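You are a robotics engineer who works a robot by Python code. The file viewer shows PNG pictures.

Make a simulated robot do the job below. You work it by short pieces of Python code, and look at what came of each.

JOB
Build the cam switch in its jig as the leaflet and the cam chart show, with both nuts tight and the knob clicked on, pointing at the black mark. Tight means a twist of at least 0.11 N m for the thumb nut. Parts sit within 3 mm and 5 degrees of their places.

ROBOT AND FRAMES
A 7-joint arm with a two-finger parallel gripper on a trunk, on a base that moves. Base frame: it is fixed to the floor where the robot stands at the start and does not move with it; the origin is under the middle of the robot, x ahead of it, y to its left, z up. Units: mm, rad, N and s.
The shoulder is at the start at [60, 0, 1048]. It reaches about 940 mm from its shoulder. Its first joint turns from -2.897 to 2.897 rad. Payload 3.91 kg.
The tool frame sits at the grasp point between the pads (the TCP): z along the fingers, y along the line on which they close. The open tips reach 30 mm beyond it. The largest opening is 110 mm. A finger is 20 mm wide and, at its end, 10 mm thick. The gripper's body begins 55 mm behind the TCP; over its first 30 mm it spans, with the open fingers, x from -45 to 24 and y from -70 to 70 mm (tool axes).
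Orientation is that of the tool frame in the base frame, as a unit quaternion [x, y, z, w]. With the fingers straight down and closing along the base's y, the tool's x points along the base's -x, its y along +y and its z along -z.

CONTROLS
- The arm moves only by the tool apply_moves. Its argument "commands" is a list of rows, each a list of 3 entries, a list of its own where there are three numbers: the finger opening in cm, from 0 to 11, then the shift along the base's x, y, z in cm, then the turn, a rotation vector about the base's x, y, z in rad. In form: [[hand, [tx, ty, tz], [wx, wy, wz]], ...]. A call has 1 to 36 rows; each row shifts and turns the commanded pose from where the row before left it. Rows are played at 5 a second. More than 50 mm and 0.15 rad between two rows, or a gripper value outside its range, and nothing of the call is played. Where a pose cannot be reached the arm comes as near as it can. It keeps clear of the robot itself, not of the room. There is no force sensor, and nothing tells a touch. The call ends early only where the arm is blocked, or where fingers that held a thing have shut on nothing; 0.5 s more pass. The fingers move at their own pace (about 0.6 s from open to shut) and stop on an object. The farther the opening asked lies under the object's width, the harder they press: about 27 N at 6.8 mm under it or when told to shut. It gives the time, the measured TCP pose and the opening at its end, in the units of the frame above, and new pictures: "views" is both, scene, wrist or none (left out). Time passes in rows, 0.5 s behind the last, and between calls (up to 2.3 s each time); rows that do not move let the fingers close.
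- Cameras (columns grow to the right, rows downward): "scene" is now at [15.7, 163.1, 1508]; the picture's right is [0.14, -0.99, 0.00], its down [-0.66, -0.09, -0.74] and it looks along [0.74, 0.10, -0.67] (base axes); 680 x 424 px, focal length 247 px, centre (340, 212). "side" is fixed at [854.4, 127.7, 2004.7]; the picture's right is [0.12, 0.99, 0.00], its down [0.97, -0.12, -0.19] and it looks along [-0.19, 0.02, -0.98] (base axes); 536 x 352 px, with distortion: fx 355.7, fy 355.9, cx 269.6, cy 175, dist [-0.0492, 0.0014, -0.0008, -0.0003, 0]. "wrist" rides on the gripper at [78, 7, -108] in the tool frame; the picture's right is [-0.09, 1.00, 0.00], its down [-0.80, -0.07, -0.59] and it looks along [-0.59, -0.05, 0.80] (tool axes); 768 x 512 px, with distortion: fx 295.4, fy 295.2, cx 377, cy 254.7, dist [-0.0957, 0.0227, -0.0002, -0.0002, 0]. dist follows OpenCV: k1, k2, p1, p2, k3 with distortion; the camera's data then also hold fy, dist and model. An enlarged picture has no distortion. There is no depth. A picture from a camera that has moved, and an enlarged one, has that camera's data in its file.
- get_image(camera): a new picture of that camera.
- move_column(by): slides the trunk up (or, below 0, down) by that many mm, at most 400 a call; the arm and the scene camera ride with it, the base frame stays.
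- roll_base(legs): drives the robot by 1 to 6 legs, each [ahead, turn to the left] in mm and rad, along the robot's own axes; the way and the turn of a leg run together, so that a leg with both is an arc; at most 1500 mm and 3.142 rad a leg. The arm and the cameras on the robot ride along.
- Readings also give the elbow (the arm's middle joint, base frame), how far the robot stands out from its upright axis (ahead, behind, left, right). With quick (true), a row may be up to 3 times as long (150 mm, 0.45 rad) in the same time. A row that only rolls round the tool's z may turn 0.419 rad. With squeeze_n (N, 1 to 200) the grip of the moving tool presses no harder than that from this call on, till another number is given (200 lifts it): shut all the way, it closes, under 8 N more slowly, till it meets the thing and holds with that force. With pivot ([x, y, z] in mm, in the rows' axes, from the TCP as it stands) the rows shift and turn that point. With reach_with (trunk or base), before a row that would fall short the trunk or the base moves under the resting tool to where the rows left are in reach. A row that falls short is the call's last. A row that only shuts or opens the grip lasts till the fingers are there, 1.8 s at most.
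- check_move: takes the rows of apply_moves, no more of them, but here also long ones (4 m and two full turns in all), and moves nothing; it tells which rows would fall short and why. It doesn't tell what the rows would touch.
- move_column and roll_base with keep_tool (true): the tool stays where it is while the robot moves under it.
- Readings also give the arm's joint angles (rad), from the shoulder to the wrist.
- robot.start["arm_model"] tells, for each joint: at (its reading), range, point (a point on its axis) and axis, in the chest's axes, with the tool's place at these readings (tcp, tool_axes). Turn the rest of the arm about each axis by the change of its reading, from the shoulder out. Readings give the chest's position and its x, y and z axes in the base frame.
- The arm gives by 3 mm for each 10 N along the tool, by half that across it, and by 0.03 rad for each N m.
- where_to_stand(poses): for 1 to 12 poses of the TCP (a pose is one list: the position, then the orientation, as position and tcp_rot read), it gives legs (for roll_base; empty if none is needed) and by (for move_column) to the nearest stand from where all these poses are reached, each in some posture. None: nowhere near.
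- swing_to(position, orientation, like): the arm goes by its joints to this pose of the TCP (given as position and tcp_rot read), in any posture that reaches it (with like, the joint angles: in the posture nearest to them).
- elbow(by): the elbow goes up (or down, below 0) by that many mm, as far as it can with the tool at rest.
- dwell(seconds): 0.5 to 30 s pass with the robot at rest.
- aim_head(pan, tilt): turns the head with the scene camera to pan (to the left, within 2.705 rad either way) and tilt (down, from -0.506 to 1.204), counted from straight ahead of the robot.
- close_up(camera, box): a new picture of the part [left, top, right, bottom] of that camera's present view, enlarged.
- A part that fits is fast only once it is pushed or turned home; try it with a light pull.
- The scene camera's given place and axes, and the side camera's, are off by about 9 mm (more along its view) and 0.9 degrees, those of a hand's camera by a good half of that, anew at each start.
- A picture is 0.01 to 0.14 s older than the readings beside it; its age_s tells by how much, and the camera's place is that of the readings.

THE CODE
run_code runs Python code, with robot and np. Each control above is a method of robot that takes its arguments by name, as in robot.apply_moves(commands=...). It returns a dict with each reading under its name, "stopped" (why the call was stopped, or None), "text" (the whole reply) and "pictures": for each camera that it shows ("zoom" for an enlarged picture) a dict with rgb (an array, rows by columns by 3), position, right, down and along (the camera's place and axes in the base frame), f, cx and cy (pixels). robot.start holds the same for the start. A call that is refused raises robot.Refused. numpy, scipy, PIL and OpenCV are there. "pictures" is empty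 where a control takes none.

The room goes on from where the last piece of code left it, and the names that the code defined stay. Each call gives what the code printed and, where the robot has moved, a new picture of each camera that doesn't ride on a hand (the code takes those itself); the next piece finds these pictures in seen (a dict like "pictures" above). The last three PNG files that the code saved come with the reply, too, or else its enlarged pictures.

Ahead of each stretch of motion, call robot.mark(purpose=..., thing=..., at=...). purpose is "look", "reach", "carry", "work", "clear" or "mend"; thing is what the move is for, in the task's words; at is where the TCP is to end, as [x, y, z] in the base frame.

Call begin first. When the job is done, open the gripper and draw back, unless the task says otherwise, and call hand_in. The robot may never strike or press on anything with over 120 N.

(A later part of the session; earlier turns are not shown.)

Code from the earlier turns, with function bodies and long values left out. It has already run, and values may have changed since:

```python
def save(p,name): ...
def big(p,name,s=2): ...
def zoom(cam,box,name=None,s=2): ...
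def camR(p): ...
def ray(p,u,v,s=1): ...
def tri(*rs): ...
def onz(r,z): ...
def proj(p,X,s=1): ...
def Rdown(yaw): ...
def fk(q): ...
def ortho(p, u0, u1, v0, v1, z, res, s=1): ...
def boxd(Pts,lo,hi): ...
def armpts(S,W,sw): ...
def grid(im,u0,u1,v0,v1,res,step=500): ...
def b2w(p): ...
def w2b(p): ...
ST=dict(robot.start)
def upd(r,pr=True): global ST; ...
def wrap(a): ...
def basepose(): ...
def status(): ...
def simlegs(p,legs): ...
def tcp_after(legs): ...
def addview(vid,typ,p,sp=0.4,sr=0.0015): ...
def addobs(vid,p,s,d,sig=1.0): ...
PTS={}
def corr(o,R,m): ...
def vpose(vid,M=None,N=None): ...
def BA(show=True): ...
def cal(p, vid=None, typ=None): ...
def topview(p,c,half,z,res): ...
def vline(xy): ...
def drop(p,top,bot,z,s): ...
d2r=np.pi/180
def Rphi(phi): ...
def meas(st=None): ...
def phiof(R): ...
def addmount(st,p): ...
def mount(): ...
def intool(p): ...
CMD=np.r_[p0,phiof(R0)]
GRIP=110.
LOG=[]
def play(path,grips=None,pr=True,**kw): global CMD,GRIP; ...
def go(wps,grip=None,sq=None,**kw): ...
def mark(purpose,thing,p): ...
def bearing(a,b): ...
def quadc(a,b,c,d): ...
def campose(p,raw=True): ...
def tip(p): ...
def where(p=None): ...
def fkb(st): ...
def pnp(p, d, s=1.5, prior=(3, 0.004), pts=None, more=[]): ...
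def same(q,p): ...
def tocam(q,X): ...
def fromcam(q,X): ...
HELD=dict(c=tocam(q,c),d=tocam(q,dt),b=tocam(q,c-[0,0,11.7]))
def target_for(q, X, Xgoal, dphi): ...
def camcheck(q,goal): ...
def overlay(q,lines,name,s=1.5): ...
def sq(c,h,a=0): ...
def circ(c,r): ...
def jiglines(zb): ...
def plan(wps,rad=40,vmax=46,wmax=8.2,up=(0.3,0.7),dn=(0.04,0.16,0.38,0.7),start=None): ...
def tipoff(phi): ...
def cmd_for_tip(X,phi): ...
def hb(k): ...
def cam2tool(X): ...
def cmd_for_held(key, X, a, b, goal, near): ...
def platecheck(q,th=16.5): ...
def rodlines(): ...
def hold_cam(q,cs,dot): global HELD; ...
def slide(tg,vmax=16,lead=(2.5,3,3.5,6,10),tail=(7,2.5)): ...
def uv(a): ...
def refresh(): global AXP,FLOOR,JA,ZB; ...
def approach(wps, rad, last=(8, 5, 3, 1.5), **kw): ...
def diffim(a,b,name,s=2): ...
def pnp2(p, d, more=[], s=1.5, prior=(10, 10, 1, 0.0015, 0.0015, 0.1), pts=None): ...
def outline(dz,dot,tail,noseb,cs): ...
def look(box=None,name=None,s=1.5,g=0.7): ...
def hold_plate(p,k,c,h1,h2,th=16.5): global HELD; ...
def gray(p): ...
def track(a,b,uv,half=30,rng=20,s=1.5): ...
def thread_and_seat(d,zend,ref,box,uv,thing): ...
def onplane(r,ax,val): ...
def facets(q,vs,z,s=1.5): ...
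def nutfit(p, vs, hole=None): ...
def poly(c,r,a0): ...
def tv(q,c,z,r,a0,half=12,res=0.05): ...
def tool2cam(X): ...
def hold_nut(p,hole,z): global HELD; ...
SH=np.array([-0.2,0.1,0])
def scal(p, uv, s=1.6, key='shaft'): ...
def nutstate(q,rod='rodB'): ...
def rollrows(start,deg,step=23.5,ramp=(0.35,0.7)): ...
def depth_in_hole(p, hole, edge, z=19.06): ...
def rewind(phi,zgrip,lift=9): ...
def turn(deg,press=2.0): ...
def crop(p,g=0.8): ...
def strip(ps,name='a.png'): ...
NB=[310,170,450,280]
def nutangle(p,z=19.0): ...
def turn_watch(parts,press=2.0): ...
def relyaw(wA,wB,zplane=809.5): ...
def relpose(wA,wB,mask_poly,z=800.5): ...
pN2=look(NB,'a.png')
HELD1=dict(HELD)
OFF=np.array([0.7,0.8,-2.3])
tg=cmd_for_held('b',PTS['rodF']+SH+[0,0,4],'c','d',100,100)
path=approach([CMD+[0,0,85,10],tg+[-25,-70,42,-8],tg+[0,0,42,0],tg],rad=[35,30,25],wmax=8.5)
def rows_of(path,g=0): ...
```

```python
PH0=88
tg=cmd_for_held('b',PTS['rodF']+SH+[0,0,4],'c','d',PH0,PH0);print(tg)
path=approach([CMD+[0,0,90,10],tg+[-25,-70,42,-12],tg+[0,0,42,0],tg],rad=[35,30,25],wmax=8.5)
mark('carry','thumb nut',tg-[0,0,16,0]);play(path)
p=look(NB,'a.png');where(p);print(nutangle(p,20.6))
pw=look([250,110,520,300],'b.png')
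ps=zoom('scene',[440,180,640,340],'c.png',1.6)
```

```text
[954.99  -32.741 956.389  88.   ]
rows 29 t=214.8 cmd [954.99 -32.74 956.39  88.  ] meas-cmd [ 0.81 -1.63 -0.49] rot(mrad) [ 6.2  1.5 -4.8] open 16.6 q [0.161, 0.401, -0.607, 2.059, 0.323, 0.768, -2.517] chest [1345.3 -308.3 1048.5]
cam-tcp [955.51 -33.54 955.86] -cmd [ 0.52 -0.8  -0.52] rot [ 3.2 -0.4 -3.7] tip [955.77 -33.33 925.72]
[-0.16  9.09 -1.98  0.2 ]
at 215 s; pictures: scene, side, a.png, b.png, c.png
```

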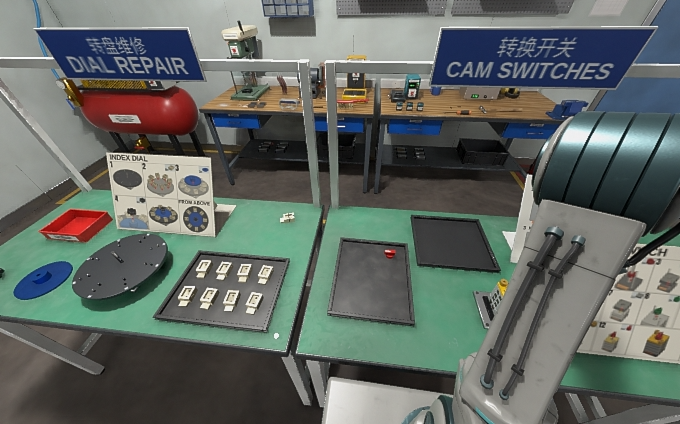

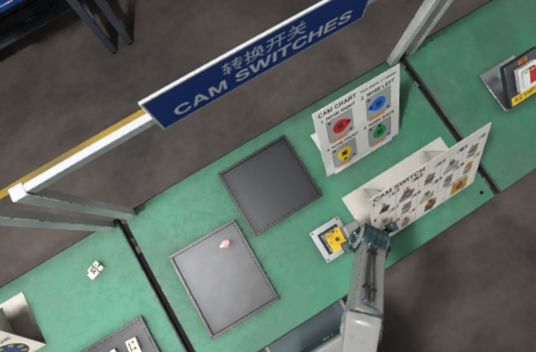

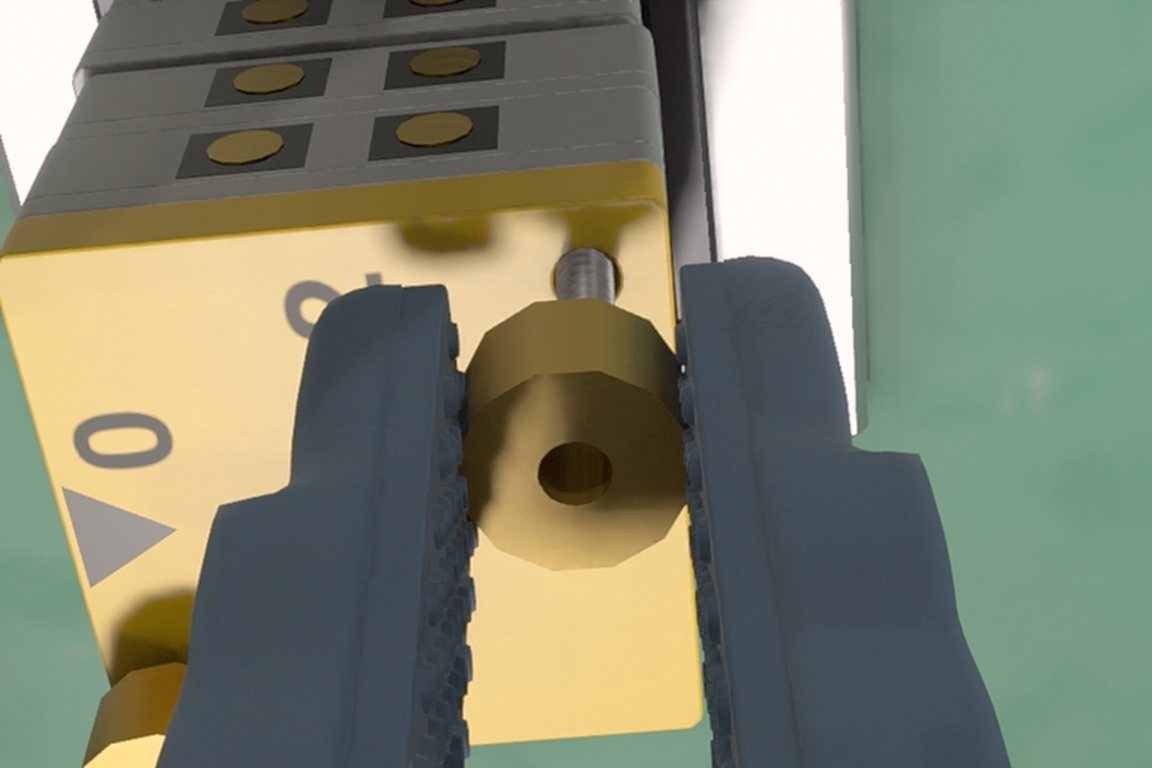

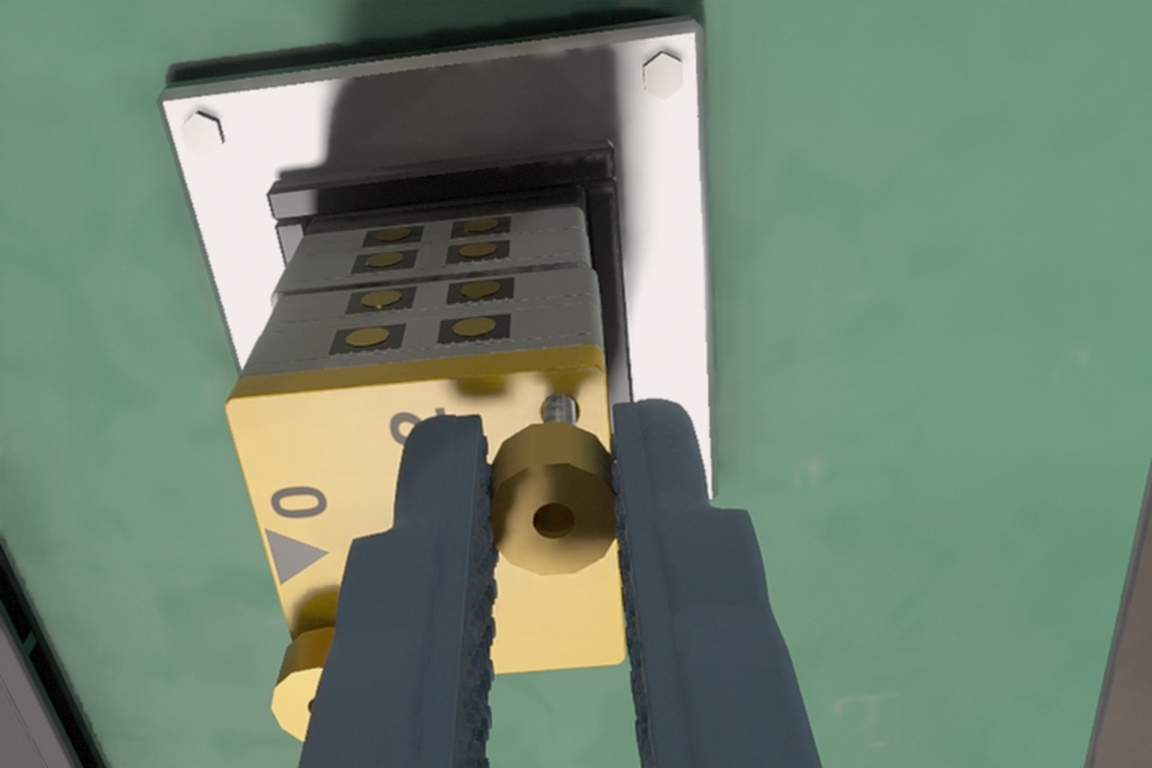

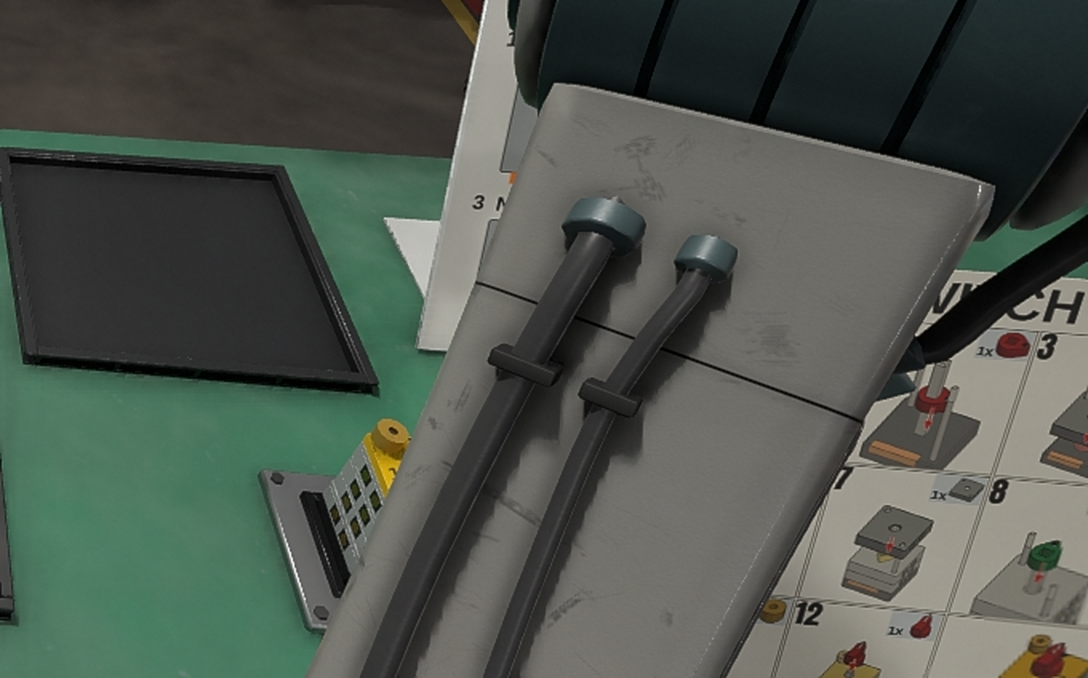

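```python
q=pnp(pw,dict(boltBR=(202,132),boltFR=(662.5,76.5)),prior=(1,0.0015))
qa=same(q,p);nutstate(qa,'rodF');print(proj(qa,PTS['rodF1'],1.5), onz(ray(qa,587.5,278,1.5),901)-PTS['rodF1'])
pz=look([355,195,410,232]);qz=same(q,pz)
L=[(circ([*PTS['rodF'][:2],z],2.5),(0,255,0)) for z in (901,905,914)]+[(circ([*PTS['rodF'][:2],901],3.1),(255,0,0))]+[(circ(fromcam(qz,HELD['b']),2.8),(0,255,255))]
overlay(qz,L,'a.png');big(pz,'b.png',1.5)
zoom('side',[320,190,420,270],'c.png',2)
```

```text
pnp corr [-0.61 -0.77 -0.41  0.49  0.04 -1.02] res 1.0
nut top-rod [-0.88 -0.43 20.81] gap to face 20.0 off [ 0.02  0.31 -0.69]
[[579.256 262.055]] [ 0.554 -1.648  0.   ]
at 215 s; pictures: a.png, b.png, c.png
```

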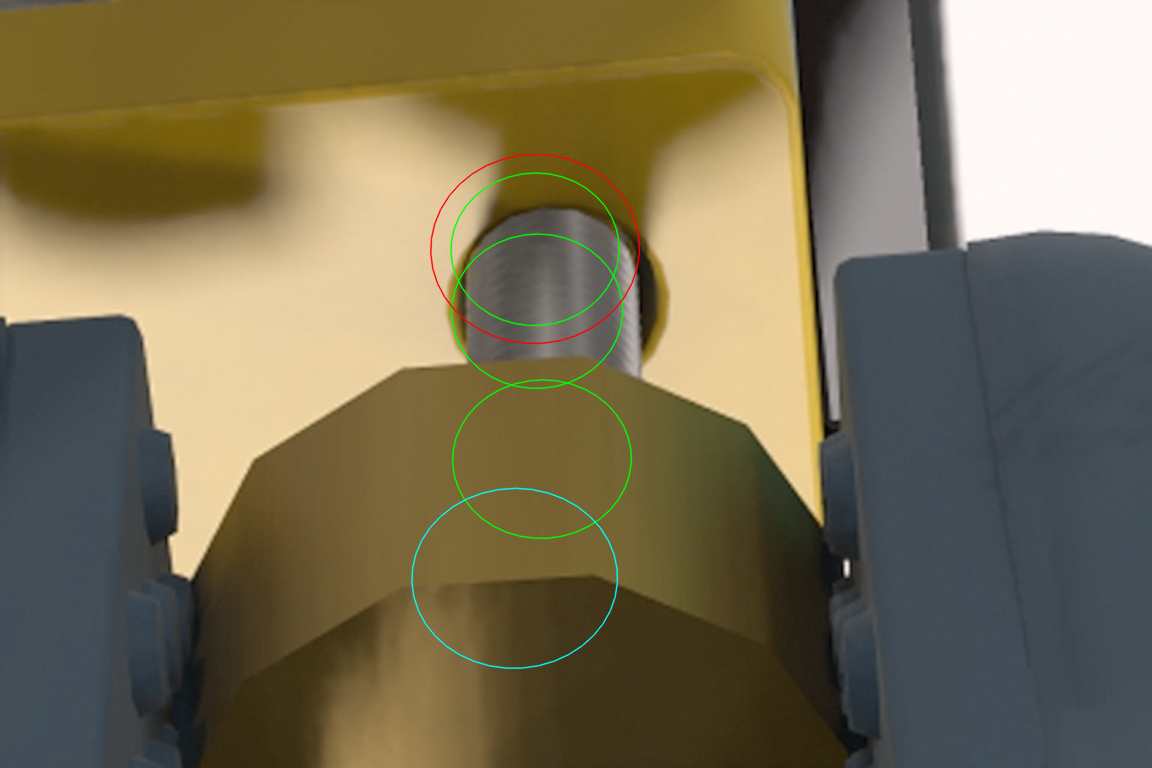

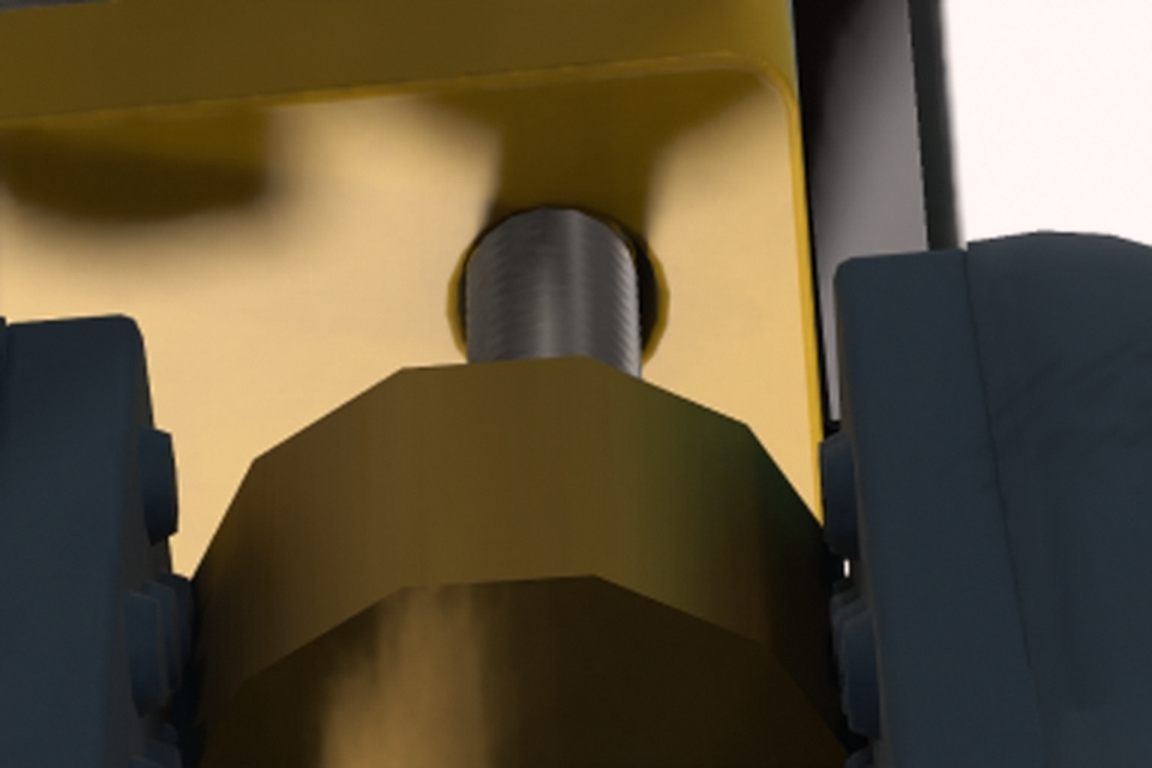

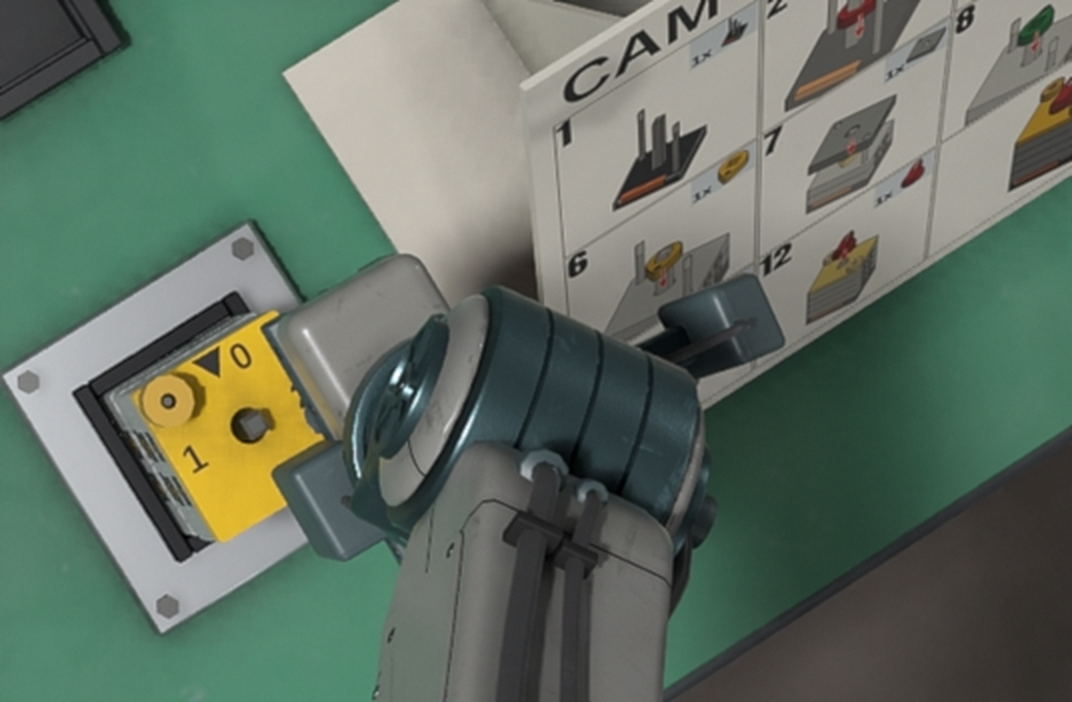

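```python
sd=zoom('side',[305,215,365,265],'c.png',2);Q=cal(sd,'D')
for k in('boltBL','boltBR','boltFL','shaft','rodB'): print(k,proj(Q,PTS[k],2).round(1))
pf=look([295,180,425,290],'a.png');qf=same(q,pf)
def edgescore(p,P0,P1,n=60):
    g=p['_g'];t=np.linspace(0,1,n)[:,None];uv=proj(p,P0+(P1-P0)*t);d=uv[-1]-uv[0];nn=np.array([-d[1],d[0]])/np.linalg.norm(d)
    return uv,nn
print(pf['rgb'].shape)
overlay(qf,[(sq([933.4,-56.5,901],30),(0,255,0))],'b.png')
```

```text
boltBL [[215.1 267.7]]
boltBR [[560.7  52.8]]
boltFL [[439.1 628.6]]
shaft [[580.3 335. ]]
rodB [[437.9 299.5]]
(512, 768, 3)
at 215 s; pictures: c.png, a.png, b.png
```

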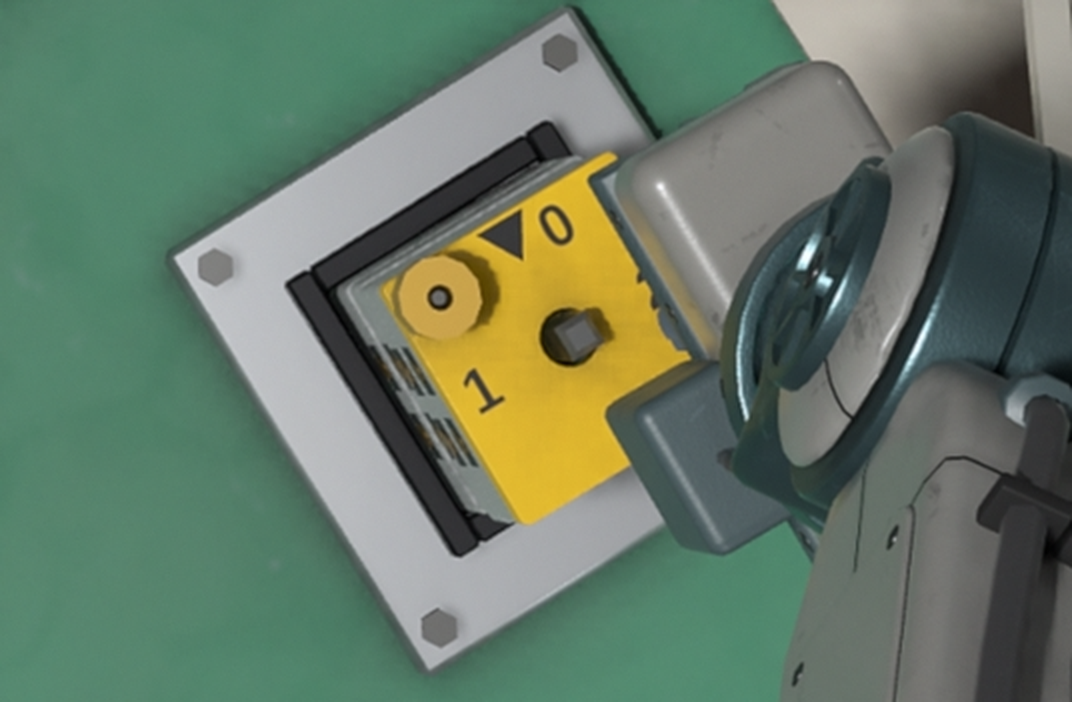

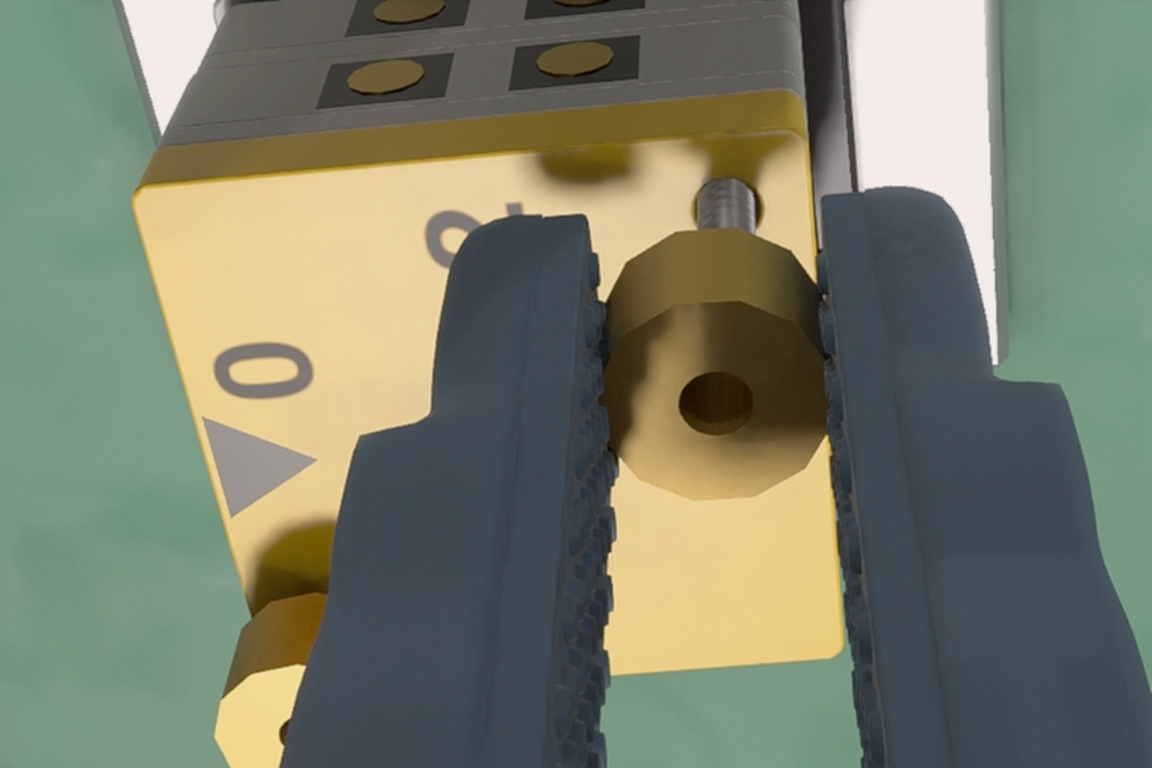

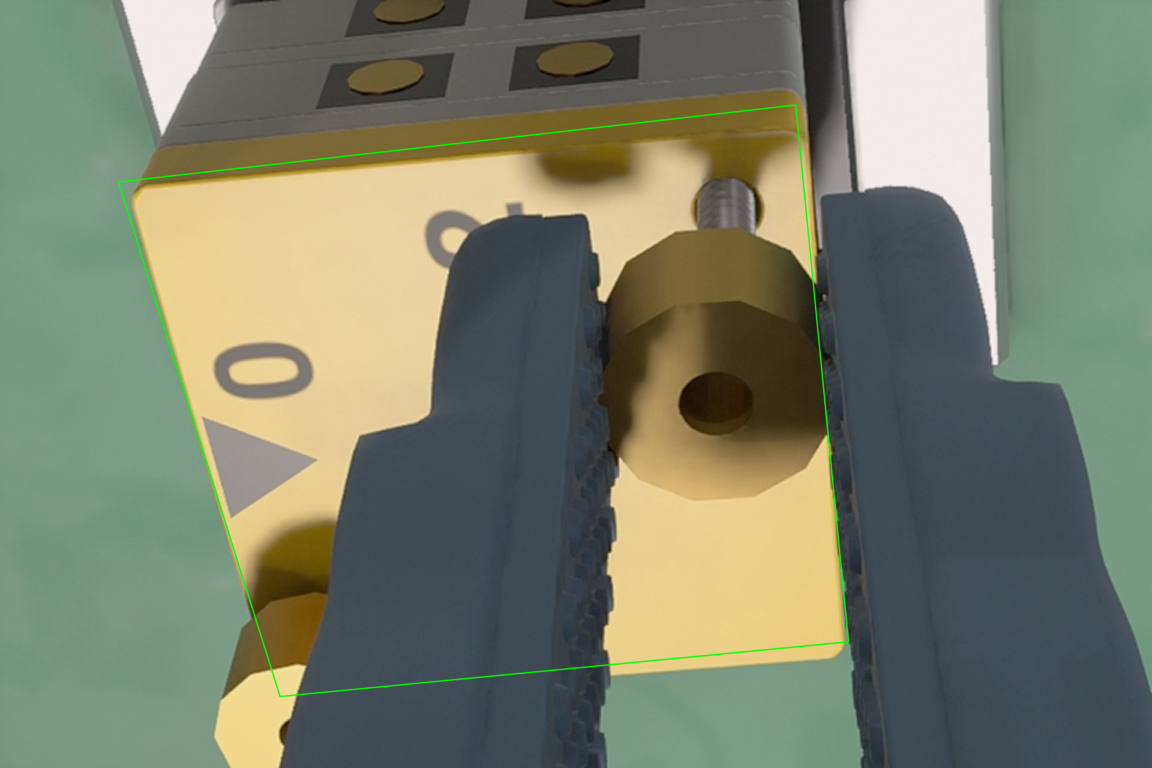

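```python
PTS0={k:v.copy() for k,v in PTS.items()}
for k in('rodF','rodF1'): PTS[k]=PTS0[k]+[0.5,-1.3,0]
for k in('rodB','rodB1'): PTS[k]=PTS0[k]+[-0.6,0.3,0]
PTS['shaft']=PTS0['shaft']+[-0.15,-0.55,0]
c=CMD.copy();d=np.array([1.15,-0.85]);mark('carry','thumb nut',c+[d[0],d[1],-14.5,0])
play([c+[d[0],d[1],-z,0] for z in(1.0,3,5.5,8,10.5)])
p=look(NB,'a.png');where(p);print(nutangle(p,20.6))
pw=look([250,110,520,300],'b.png')
```

```text
rows 5 t=216.1 cmd [956.14 -33.59 945.89  88.  ] meas-cmd [ 0.97 -1.26 -1.49] rot(mrad) [ 6.2  1.5 -4.8] open 16.6 q [0.175, 0.419, -0.592, 2.072, 0.339, 0.74, -2.529] chest [1345.4 -308.4 1048.5]
cam-tcp [956.97 -35.53 944.39] -cmd [ 0.83 -1.94 -1.5 ] rot [ 4.3  0.3 -2.8] tip [957.21 -35.29 914.24]
[-0.17  9.09 -1.98  0.2 ]
at 216 s; pictures: scene, side, a.png, b.png
```

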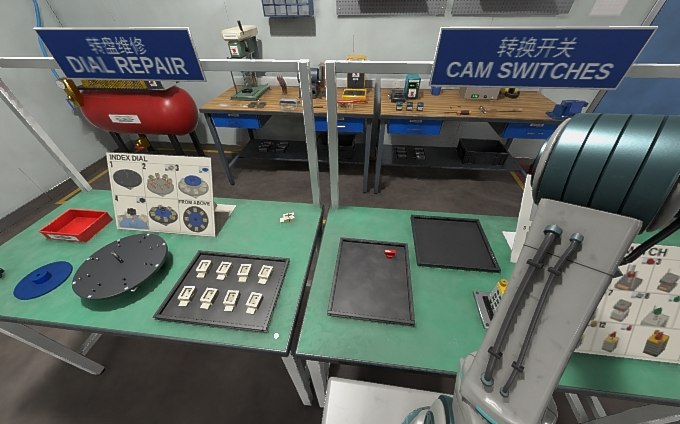

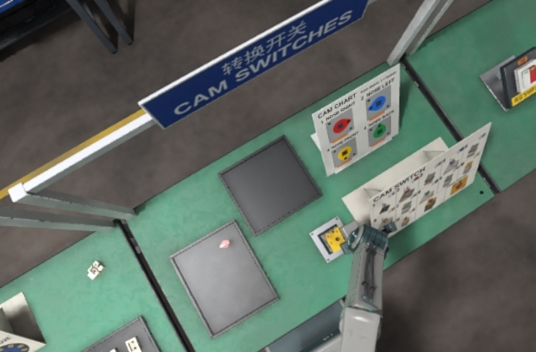

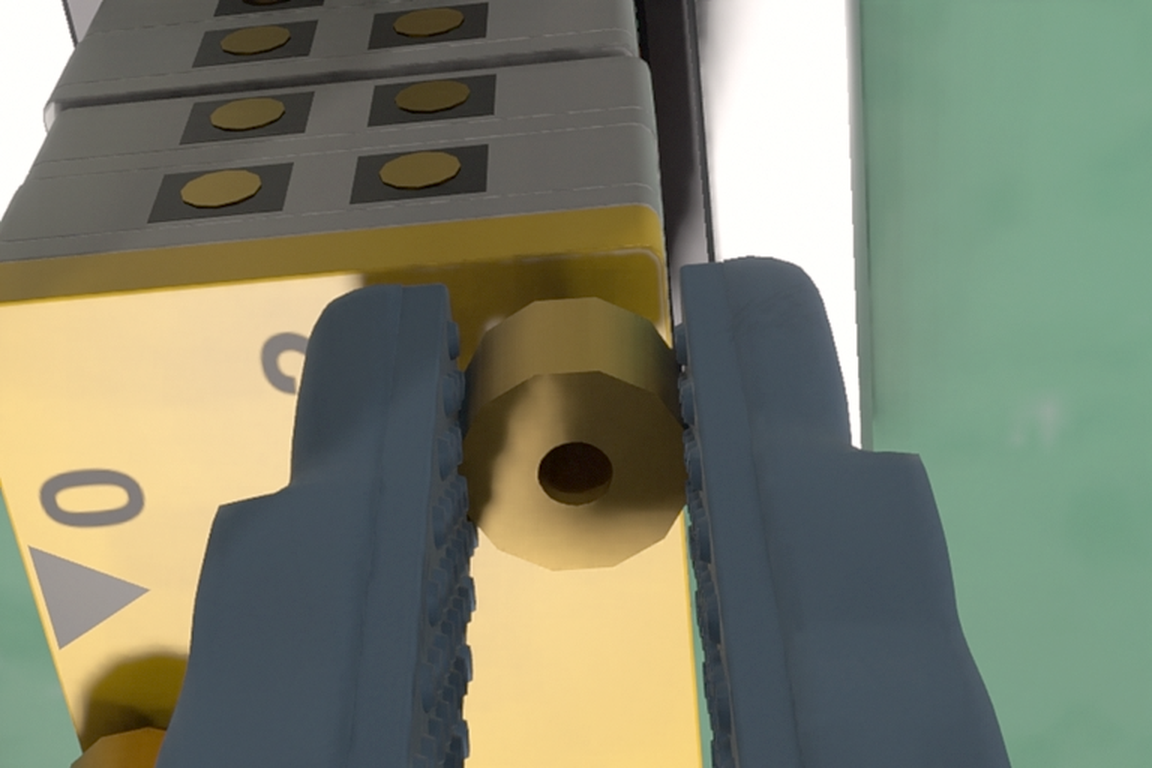

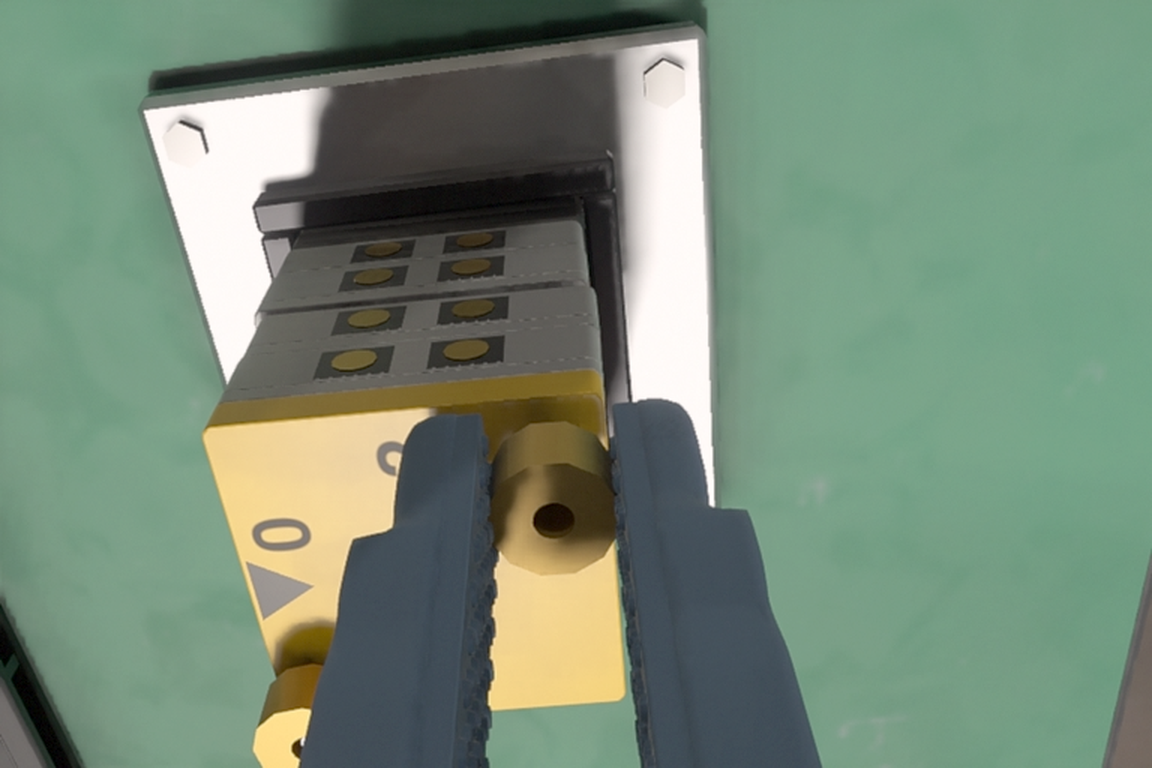

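```python
q=pnp(pw,dict(boltBR=(184,143.5),boltFR=(664,85)),prior=(1,0.0015));nutstate(q,'rodF')
s2=zoom('side',[320,190,420,270],'c.png',2);Q=cal(s2,'D')
# hand outline: body corner and camera housing, against the leaflet's edge
t=campose(p)[0];R=Rphi(88)
def box(x0,x1,y0,y1,z): return [t+R@np.array([a,b,z]) for a,b in((x0,y0),(x1,y0),(x1,y1),(x0,y1),(x0,y0))]
L=[(box(-45,24,-70,70,-55),(255,0,0)),(box(-45,24,-70,70,-85),(255,128,0)),([[1026-(z-800)*0.571,46,z] for z in(800,1066)],(0,0,255))]
overlay(Q,L,'a.png',2)
```

```text
pnp corr [-1.27 -1.55 -0.72  0.95 -0.54 -0.61] res 0.6
nut top-rod [-0.56 -0.15  9.09] gap to face 8.28 off [-0.31  0.15 -1.9 ]
at 216 s; pictures: c.png, a.png
```

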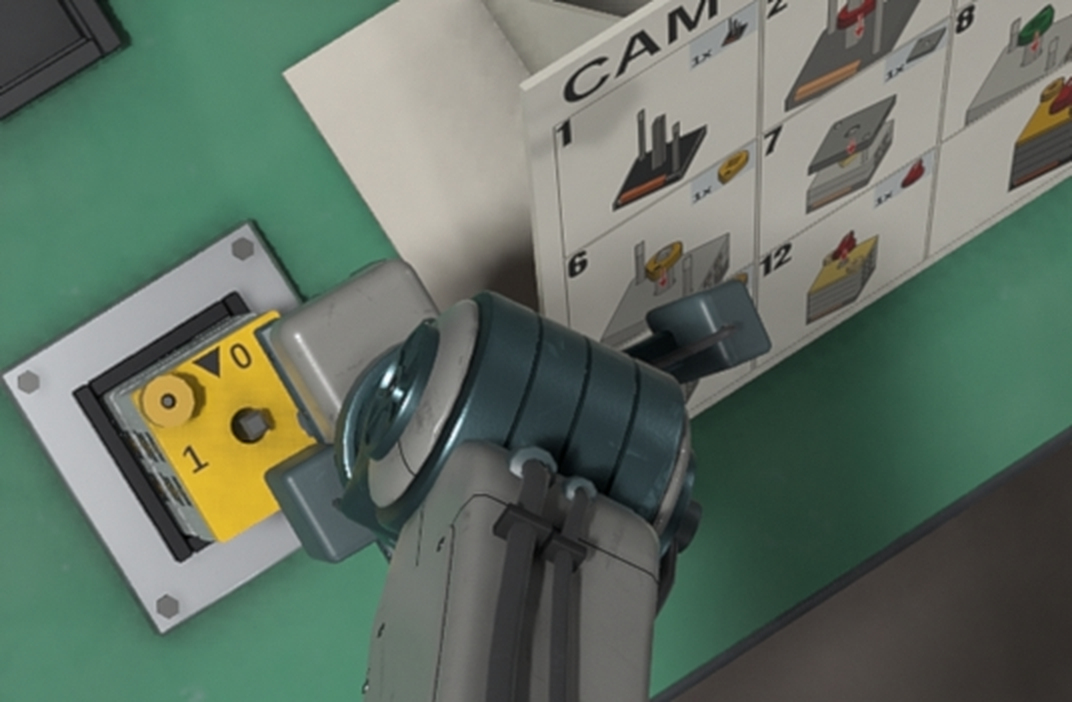

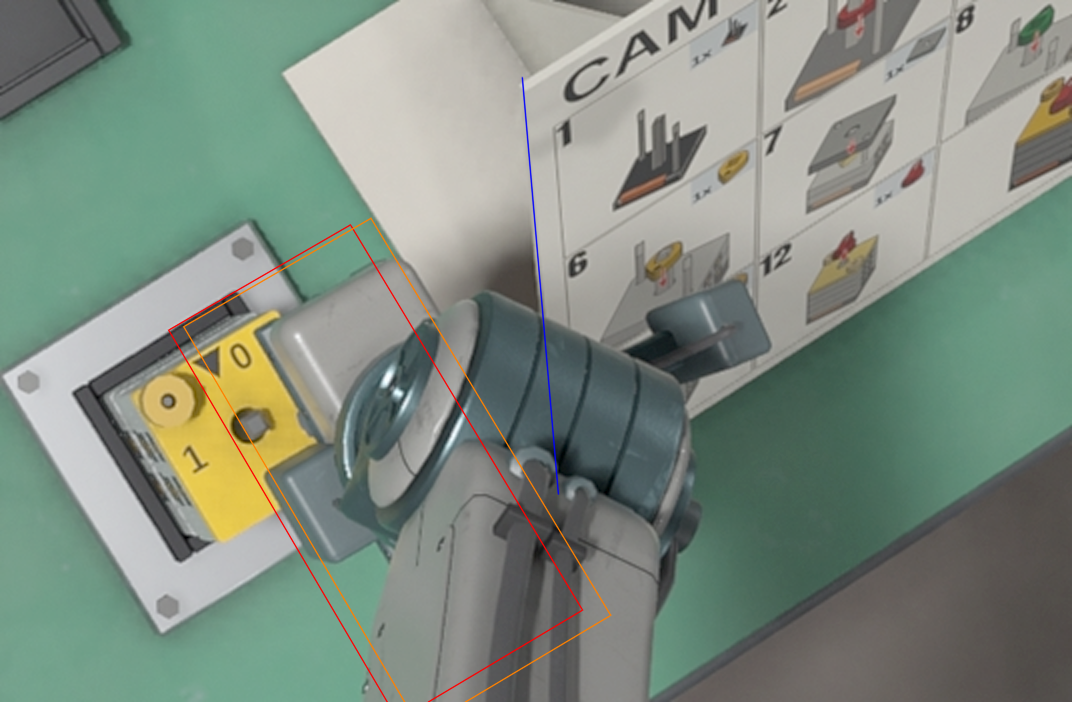

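```python
CF=np.array([956.15,-35.5])
def orbit(rows,e):
    return [np.r_[CF-(Rphi(r[3])@np.r_[e,0])[:2],r[2],r[3]] for r in rows]
e=np.array([-1.9,0.1]);z1=939.4
pre=[np.r_[CF,z,88] for z in(943.4,941.2,z1)]
mark('work','thumb nut',np.r_[CF,z1])
play(orbit(pre+rollrows(pre[-1],-275),e))
p=look(NB,'a.png');where(p);print(nutangle(p,20.6))
pw=look([250,110,520,300],'b.png');s2=zoom('side',[300,190,400,270],'c.png',2)
```

```text
rows 17 t=219.9 cmd [ 954.25  -35.37  939.4  -187.  ] meas-cmd [ 3.04  0.43 -0.6 ] rot(mrad) [ 0.   0.  -0.8] open 15.8 q [-0.346, 1.073, -1.504, 2.077, 1.154, 1.283, 1.592] chest [1345.7 -308.3 1048.6]
cam-tcp [956.98 -35.48 939.18] -cmd [ 2.73 -0.11 -0.22] rot [ 2.3  0.1 -0.8] tip [956.89 -35.15 909.03]
[ 6.23  9.14 -1.5   0.2 ]
at 220 s; pictures: scene, side, a.png, b.png, c.png
```

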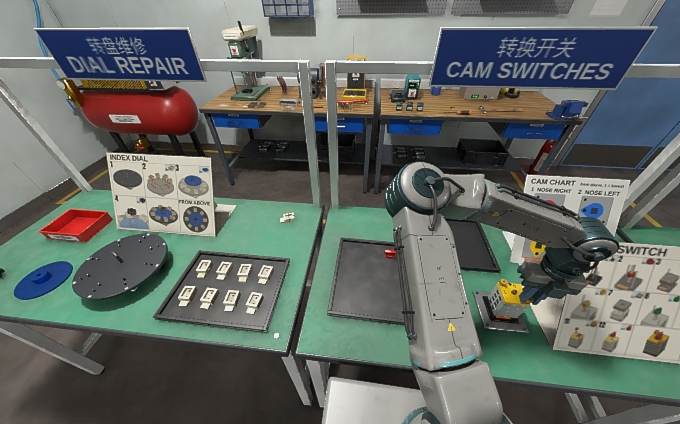

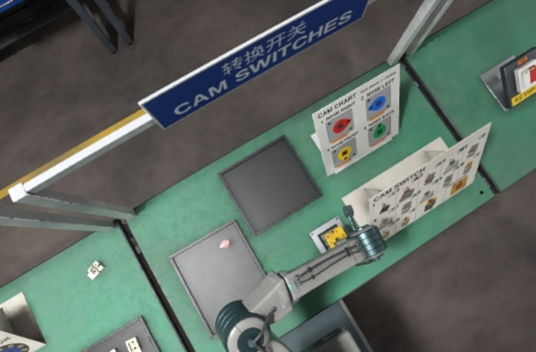

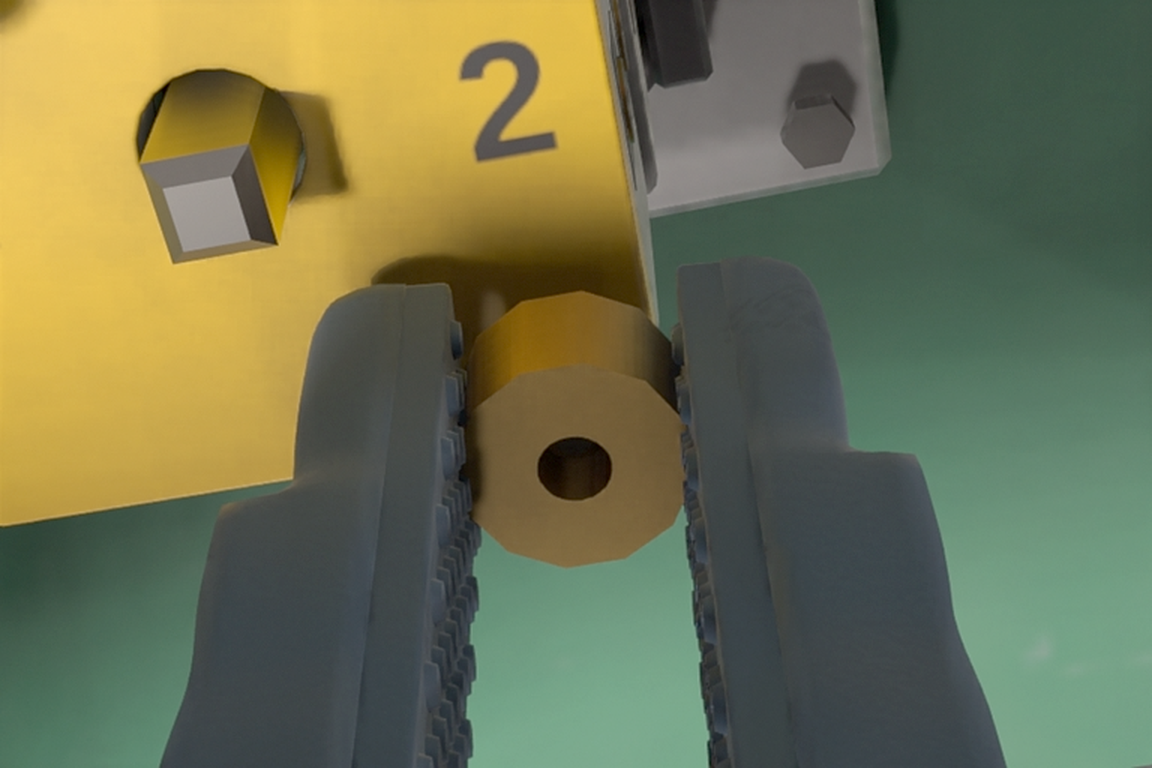

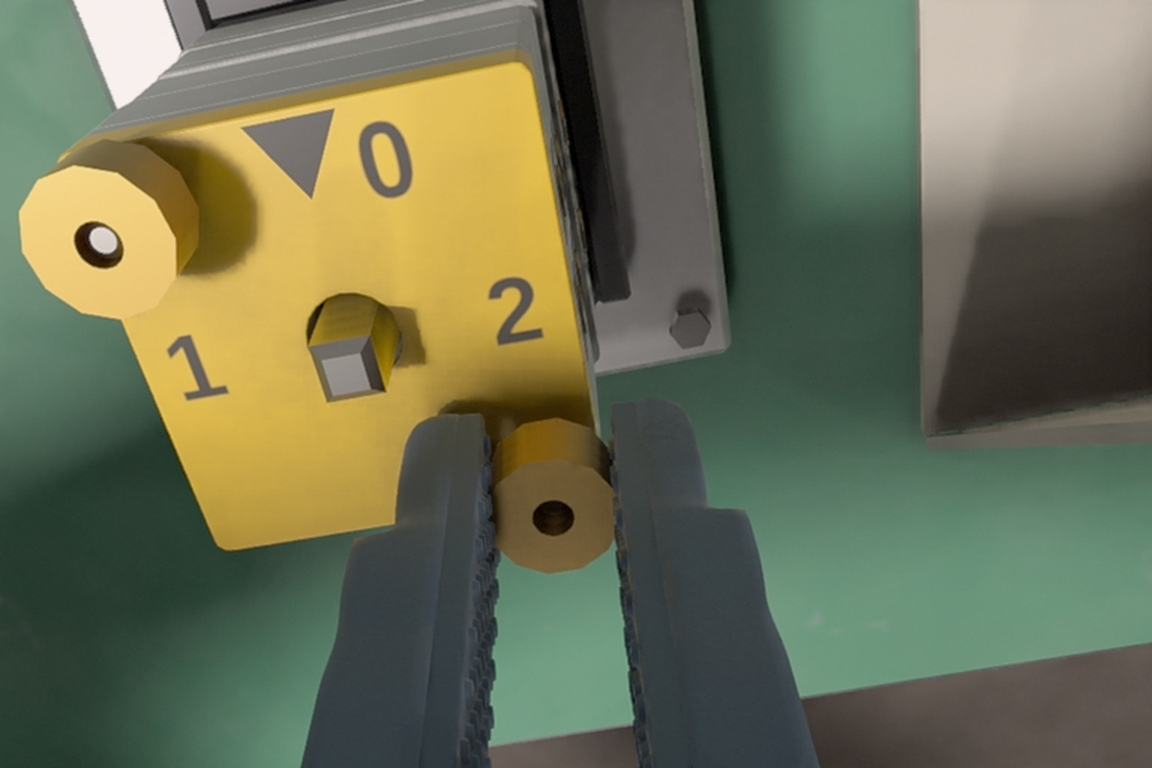

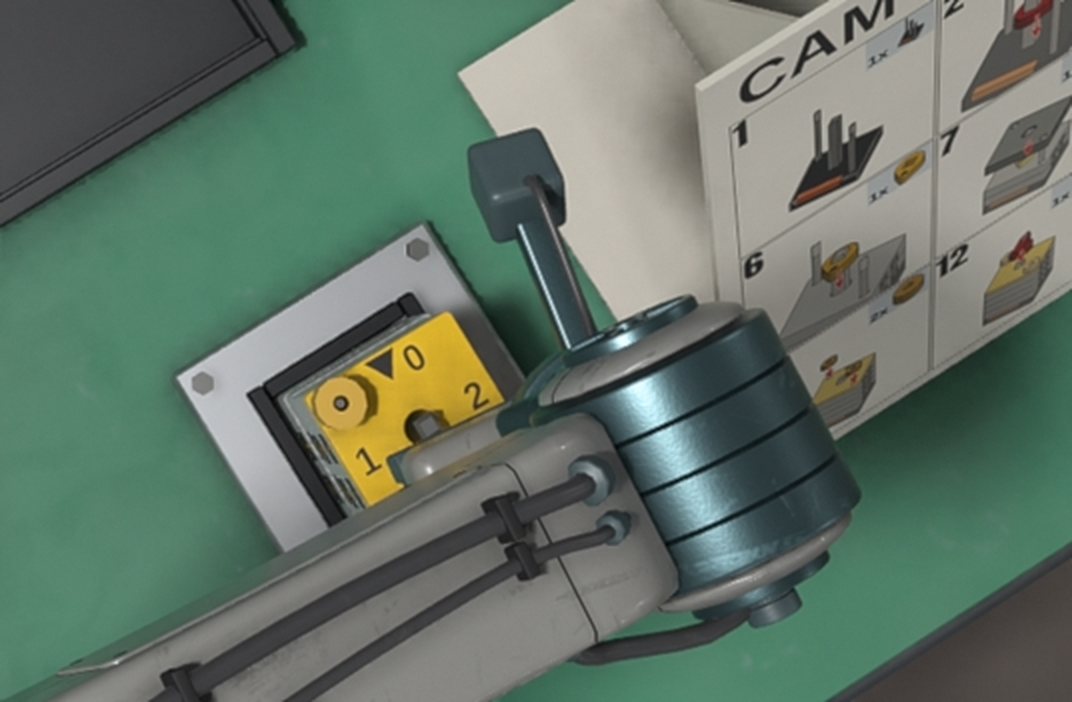

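```python
q1=pnp(pw,dict(boltFR=(690,329)),prior=(1,0.0015));print('shaft',onz(ray(same(q1,p),207,214,1.5),912.9),'rodB',onz(ray(q1,103,240,1.5),914.3))
S1=(p,pw)
CF=np.array([955.8,-35.5])
def rewind2(phi,zgrip,lift=9):
    c=CMD.copy();up=np.r_[CF,c[2]+lift,c[3]];R=rollrows(up,phi-c[3],ramp=(0.5,));dn=np.r_[CF,zgrip,phi]
    mark('reach','thumb nut',dn)
    play([c,up]+R+[dn+[0,0,2.5,0],dn,dn],[26]+[28]*(len(R)+3)+[0])
rewind2(92,939.6)
p0=look(NB);where(p0);a=nutangle(p0);print(a)
if 15<ST['opening']<18.5 and abs(a[2])<1.6:
    turn(-282,2.0)
    p=look(NB,'a.png');where(p);print(nutangle(p))
    pw=look([250,110,520,300],'b.png')
big(p0,'c.png',1.5)
```

```text
pnp corr [ 0.12 -1.36 -0.32  0.81  0.09 -0.08] res 0.3
shaft [933.688 -57.098 912.9  ] rodB [910.739 -79.42  914.3  ]
rows 18 t=224.4 cmd [955.8 -35.5 939.6  92. ] meas-cmd [ 0.65 -1.79 -2.4 ] rot(mrad) [-1.1  1.7 -2.6] open 16.4 q [0.204, 0.421, -0.553, 2.082, 0.333, 0.724, -2.595] chest [1346.4 -308.4 1047.6]
cam-tcp [956.16 -35.97 937.02] -cmd [ 0.36 -0.47 -2.58] rot [-2.5  3.3 -2.8] tip [956.3  -35.91 906.87]
[-2.38  9.06  0.54  0.2 ]
rows 15 t=227.9 cmd [ 955.8  -35.5  937.6 -190. ] meas-cmd [ 0.61 -1.89  0.1 ] rot(mrad) [ 6.3  0.1 -0.8] open 15.8 q [-0.349, 1.087, -1.511, 2.08, 1.162, 1.29, 1.639] chest [1346.7 -308.1 1049.3]
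cam-tcp [955.92 -37.08 936.63] -cmd [ 0.12 -1.58 -0.97] rot [ 3.3  0.3 -1.9] tip [955.84 -36.71 906.48]
[6.25 9.15 0.37 0.2 ]
at 228 s; pictures: scene, side, a.png, b.png, c.png
```

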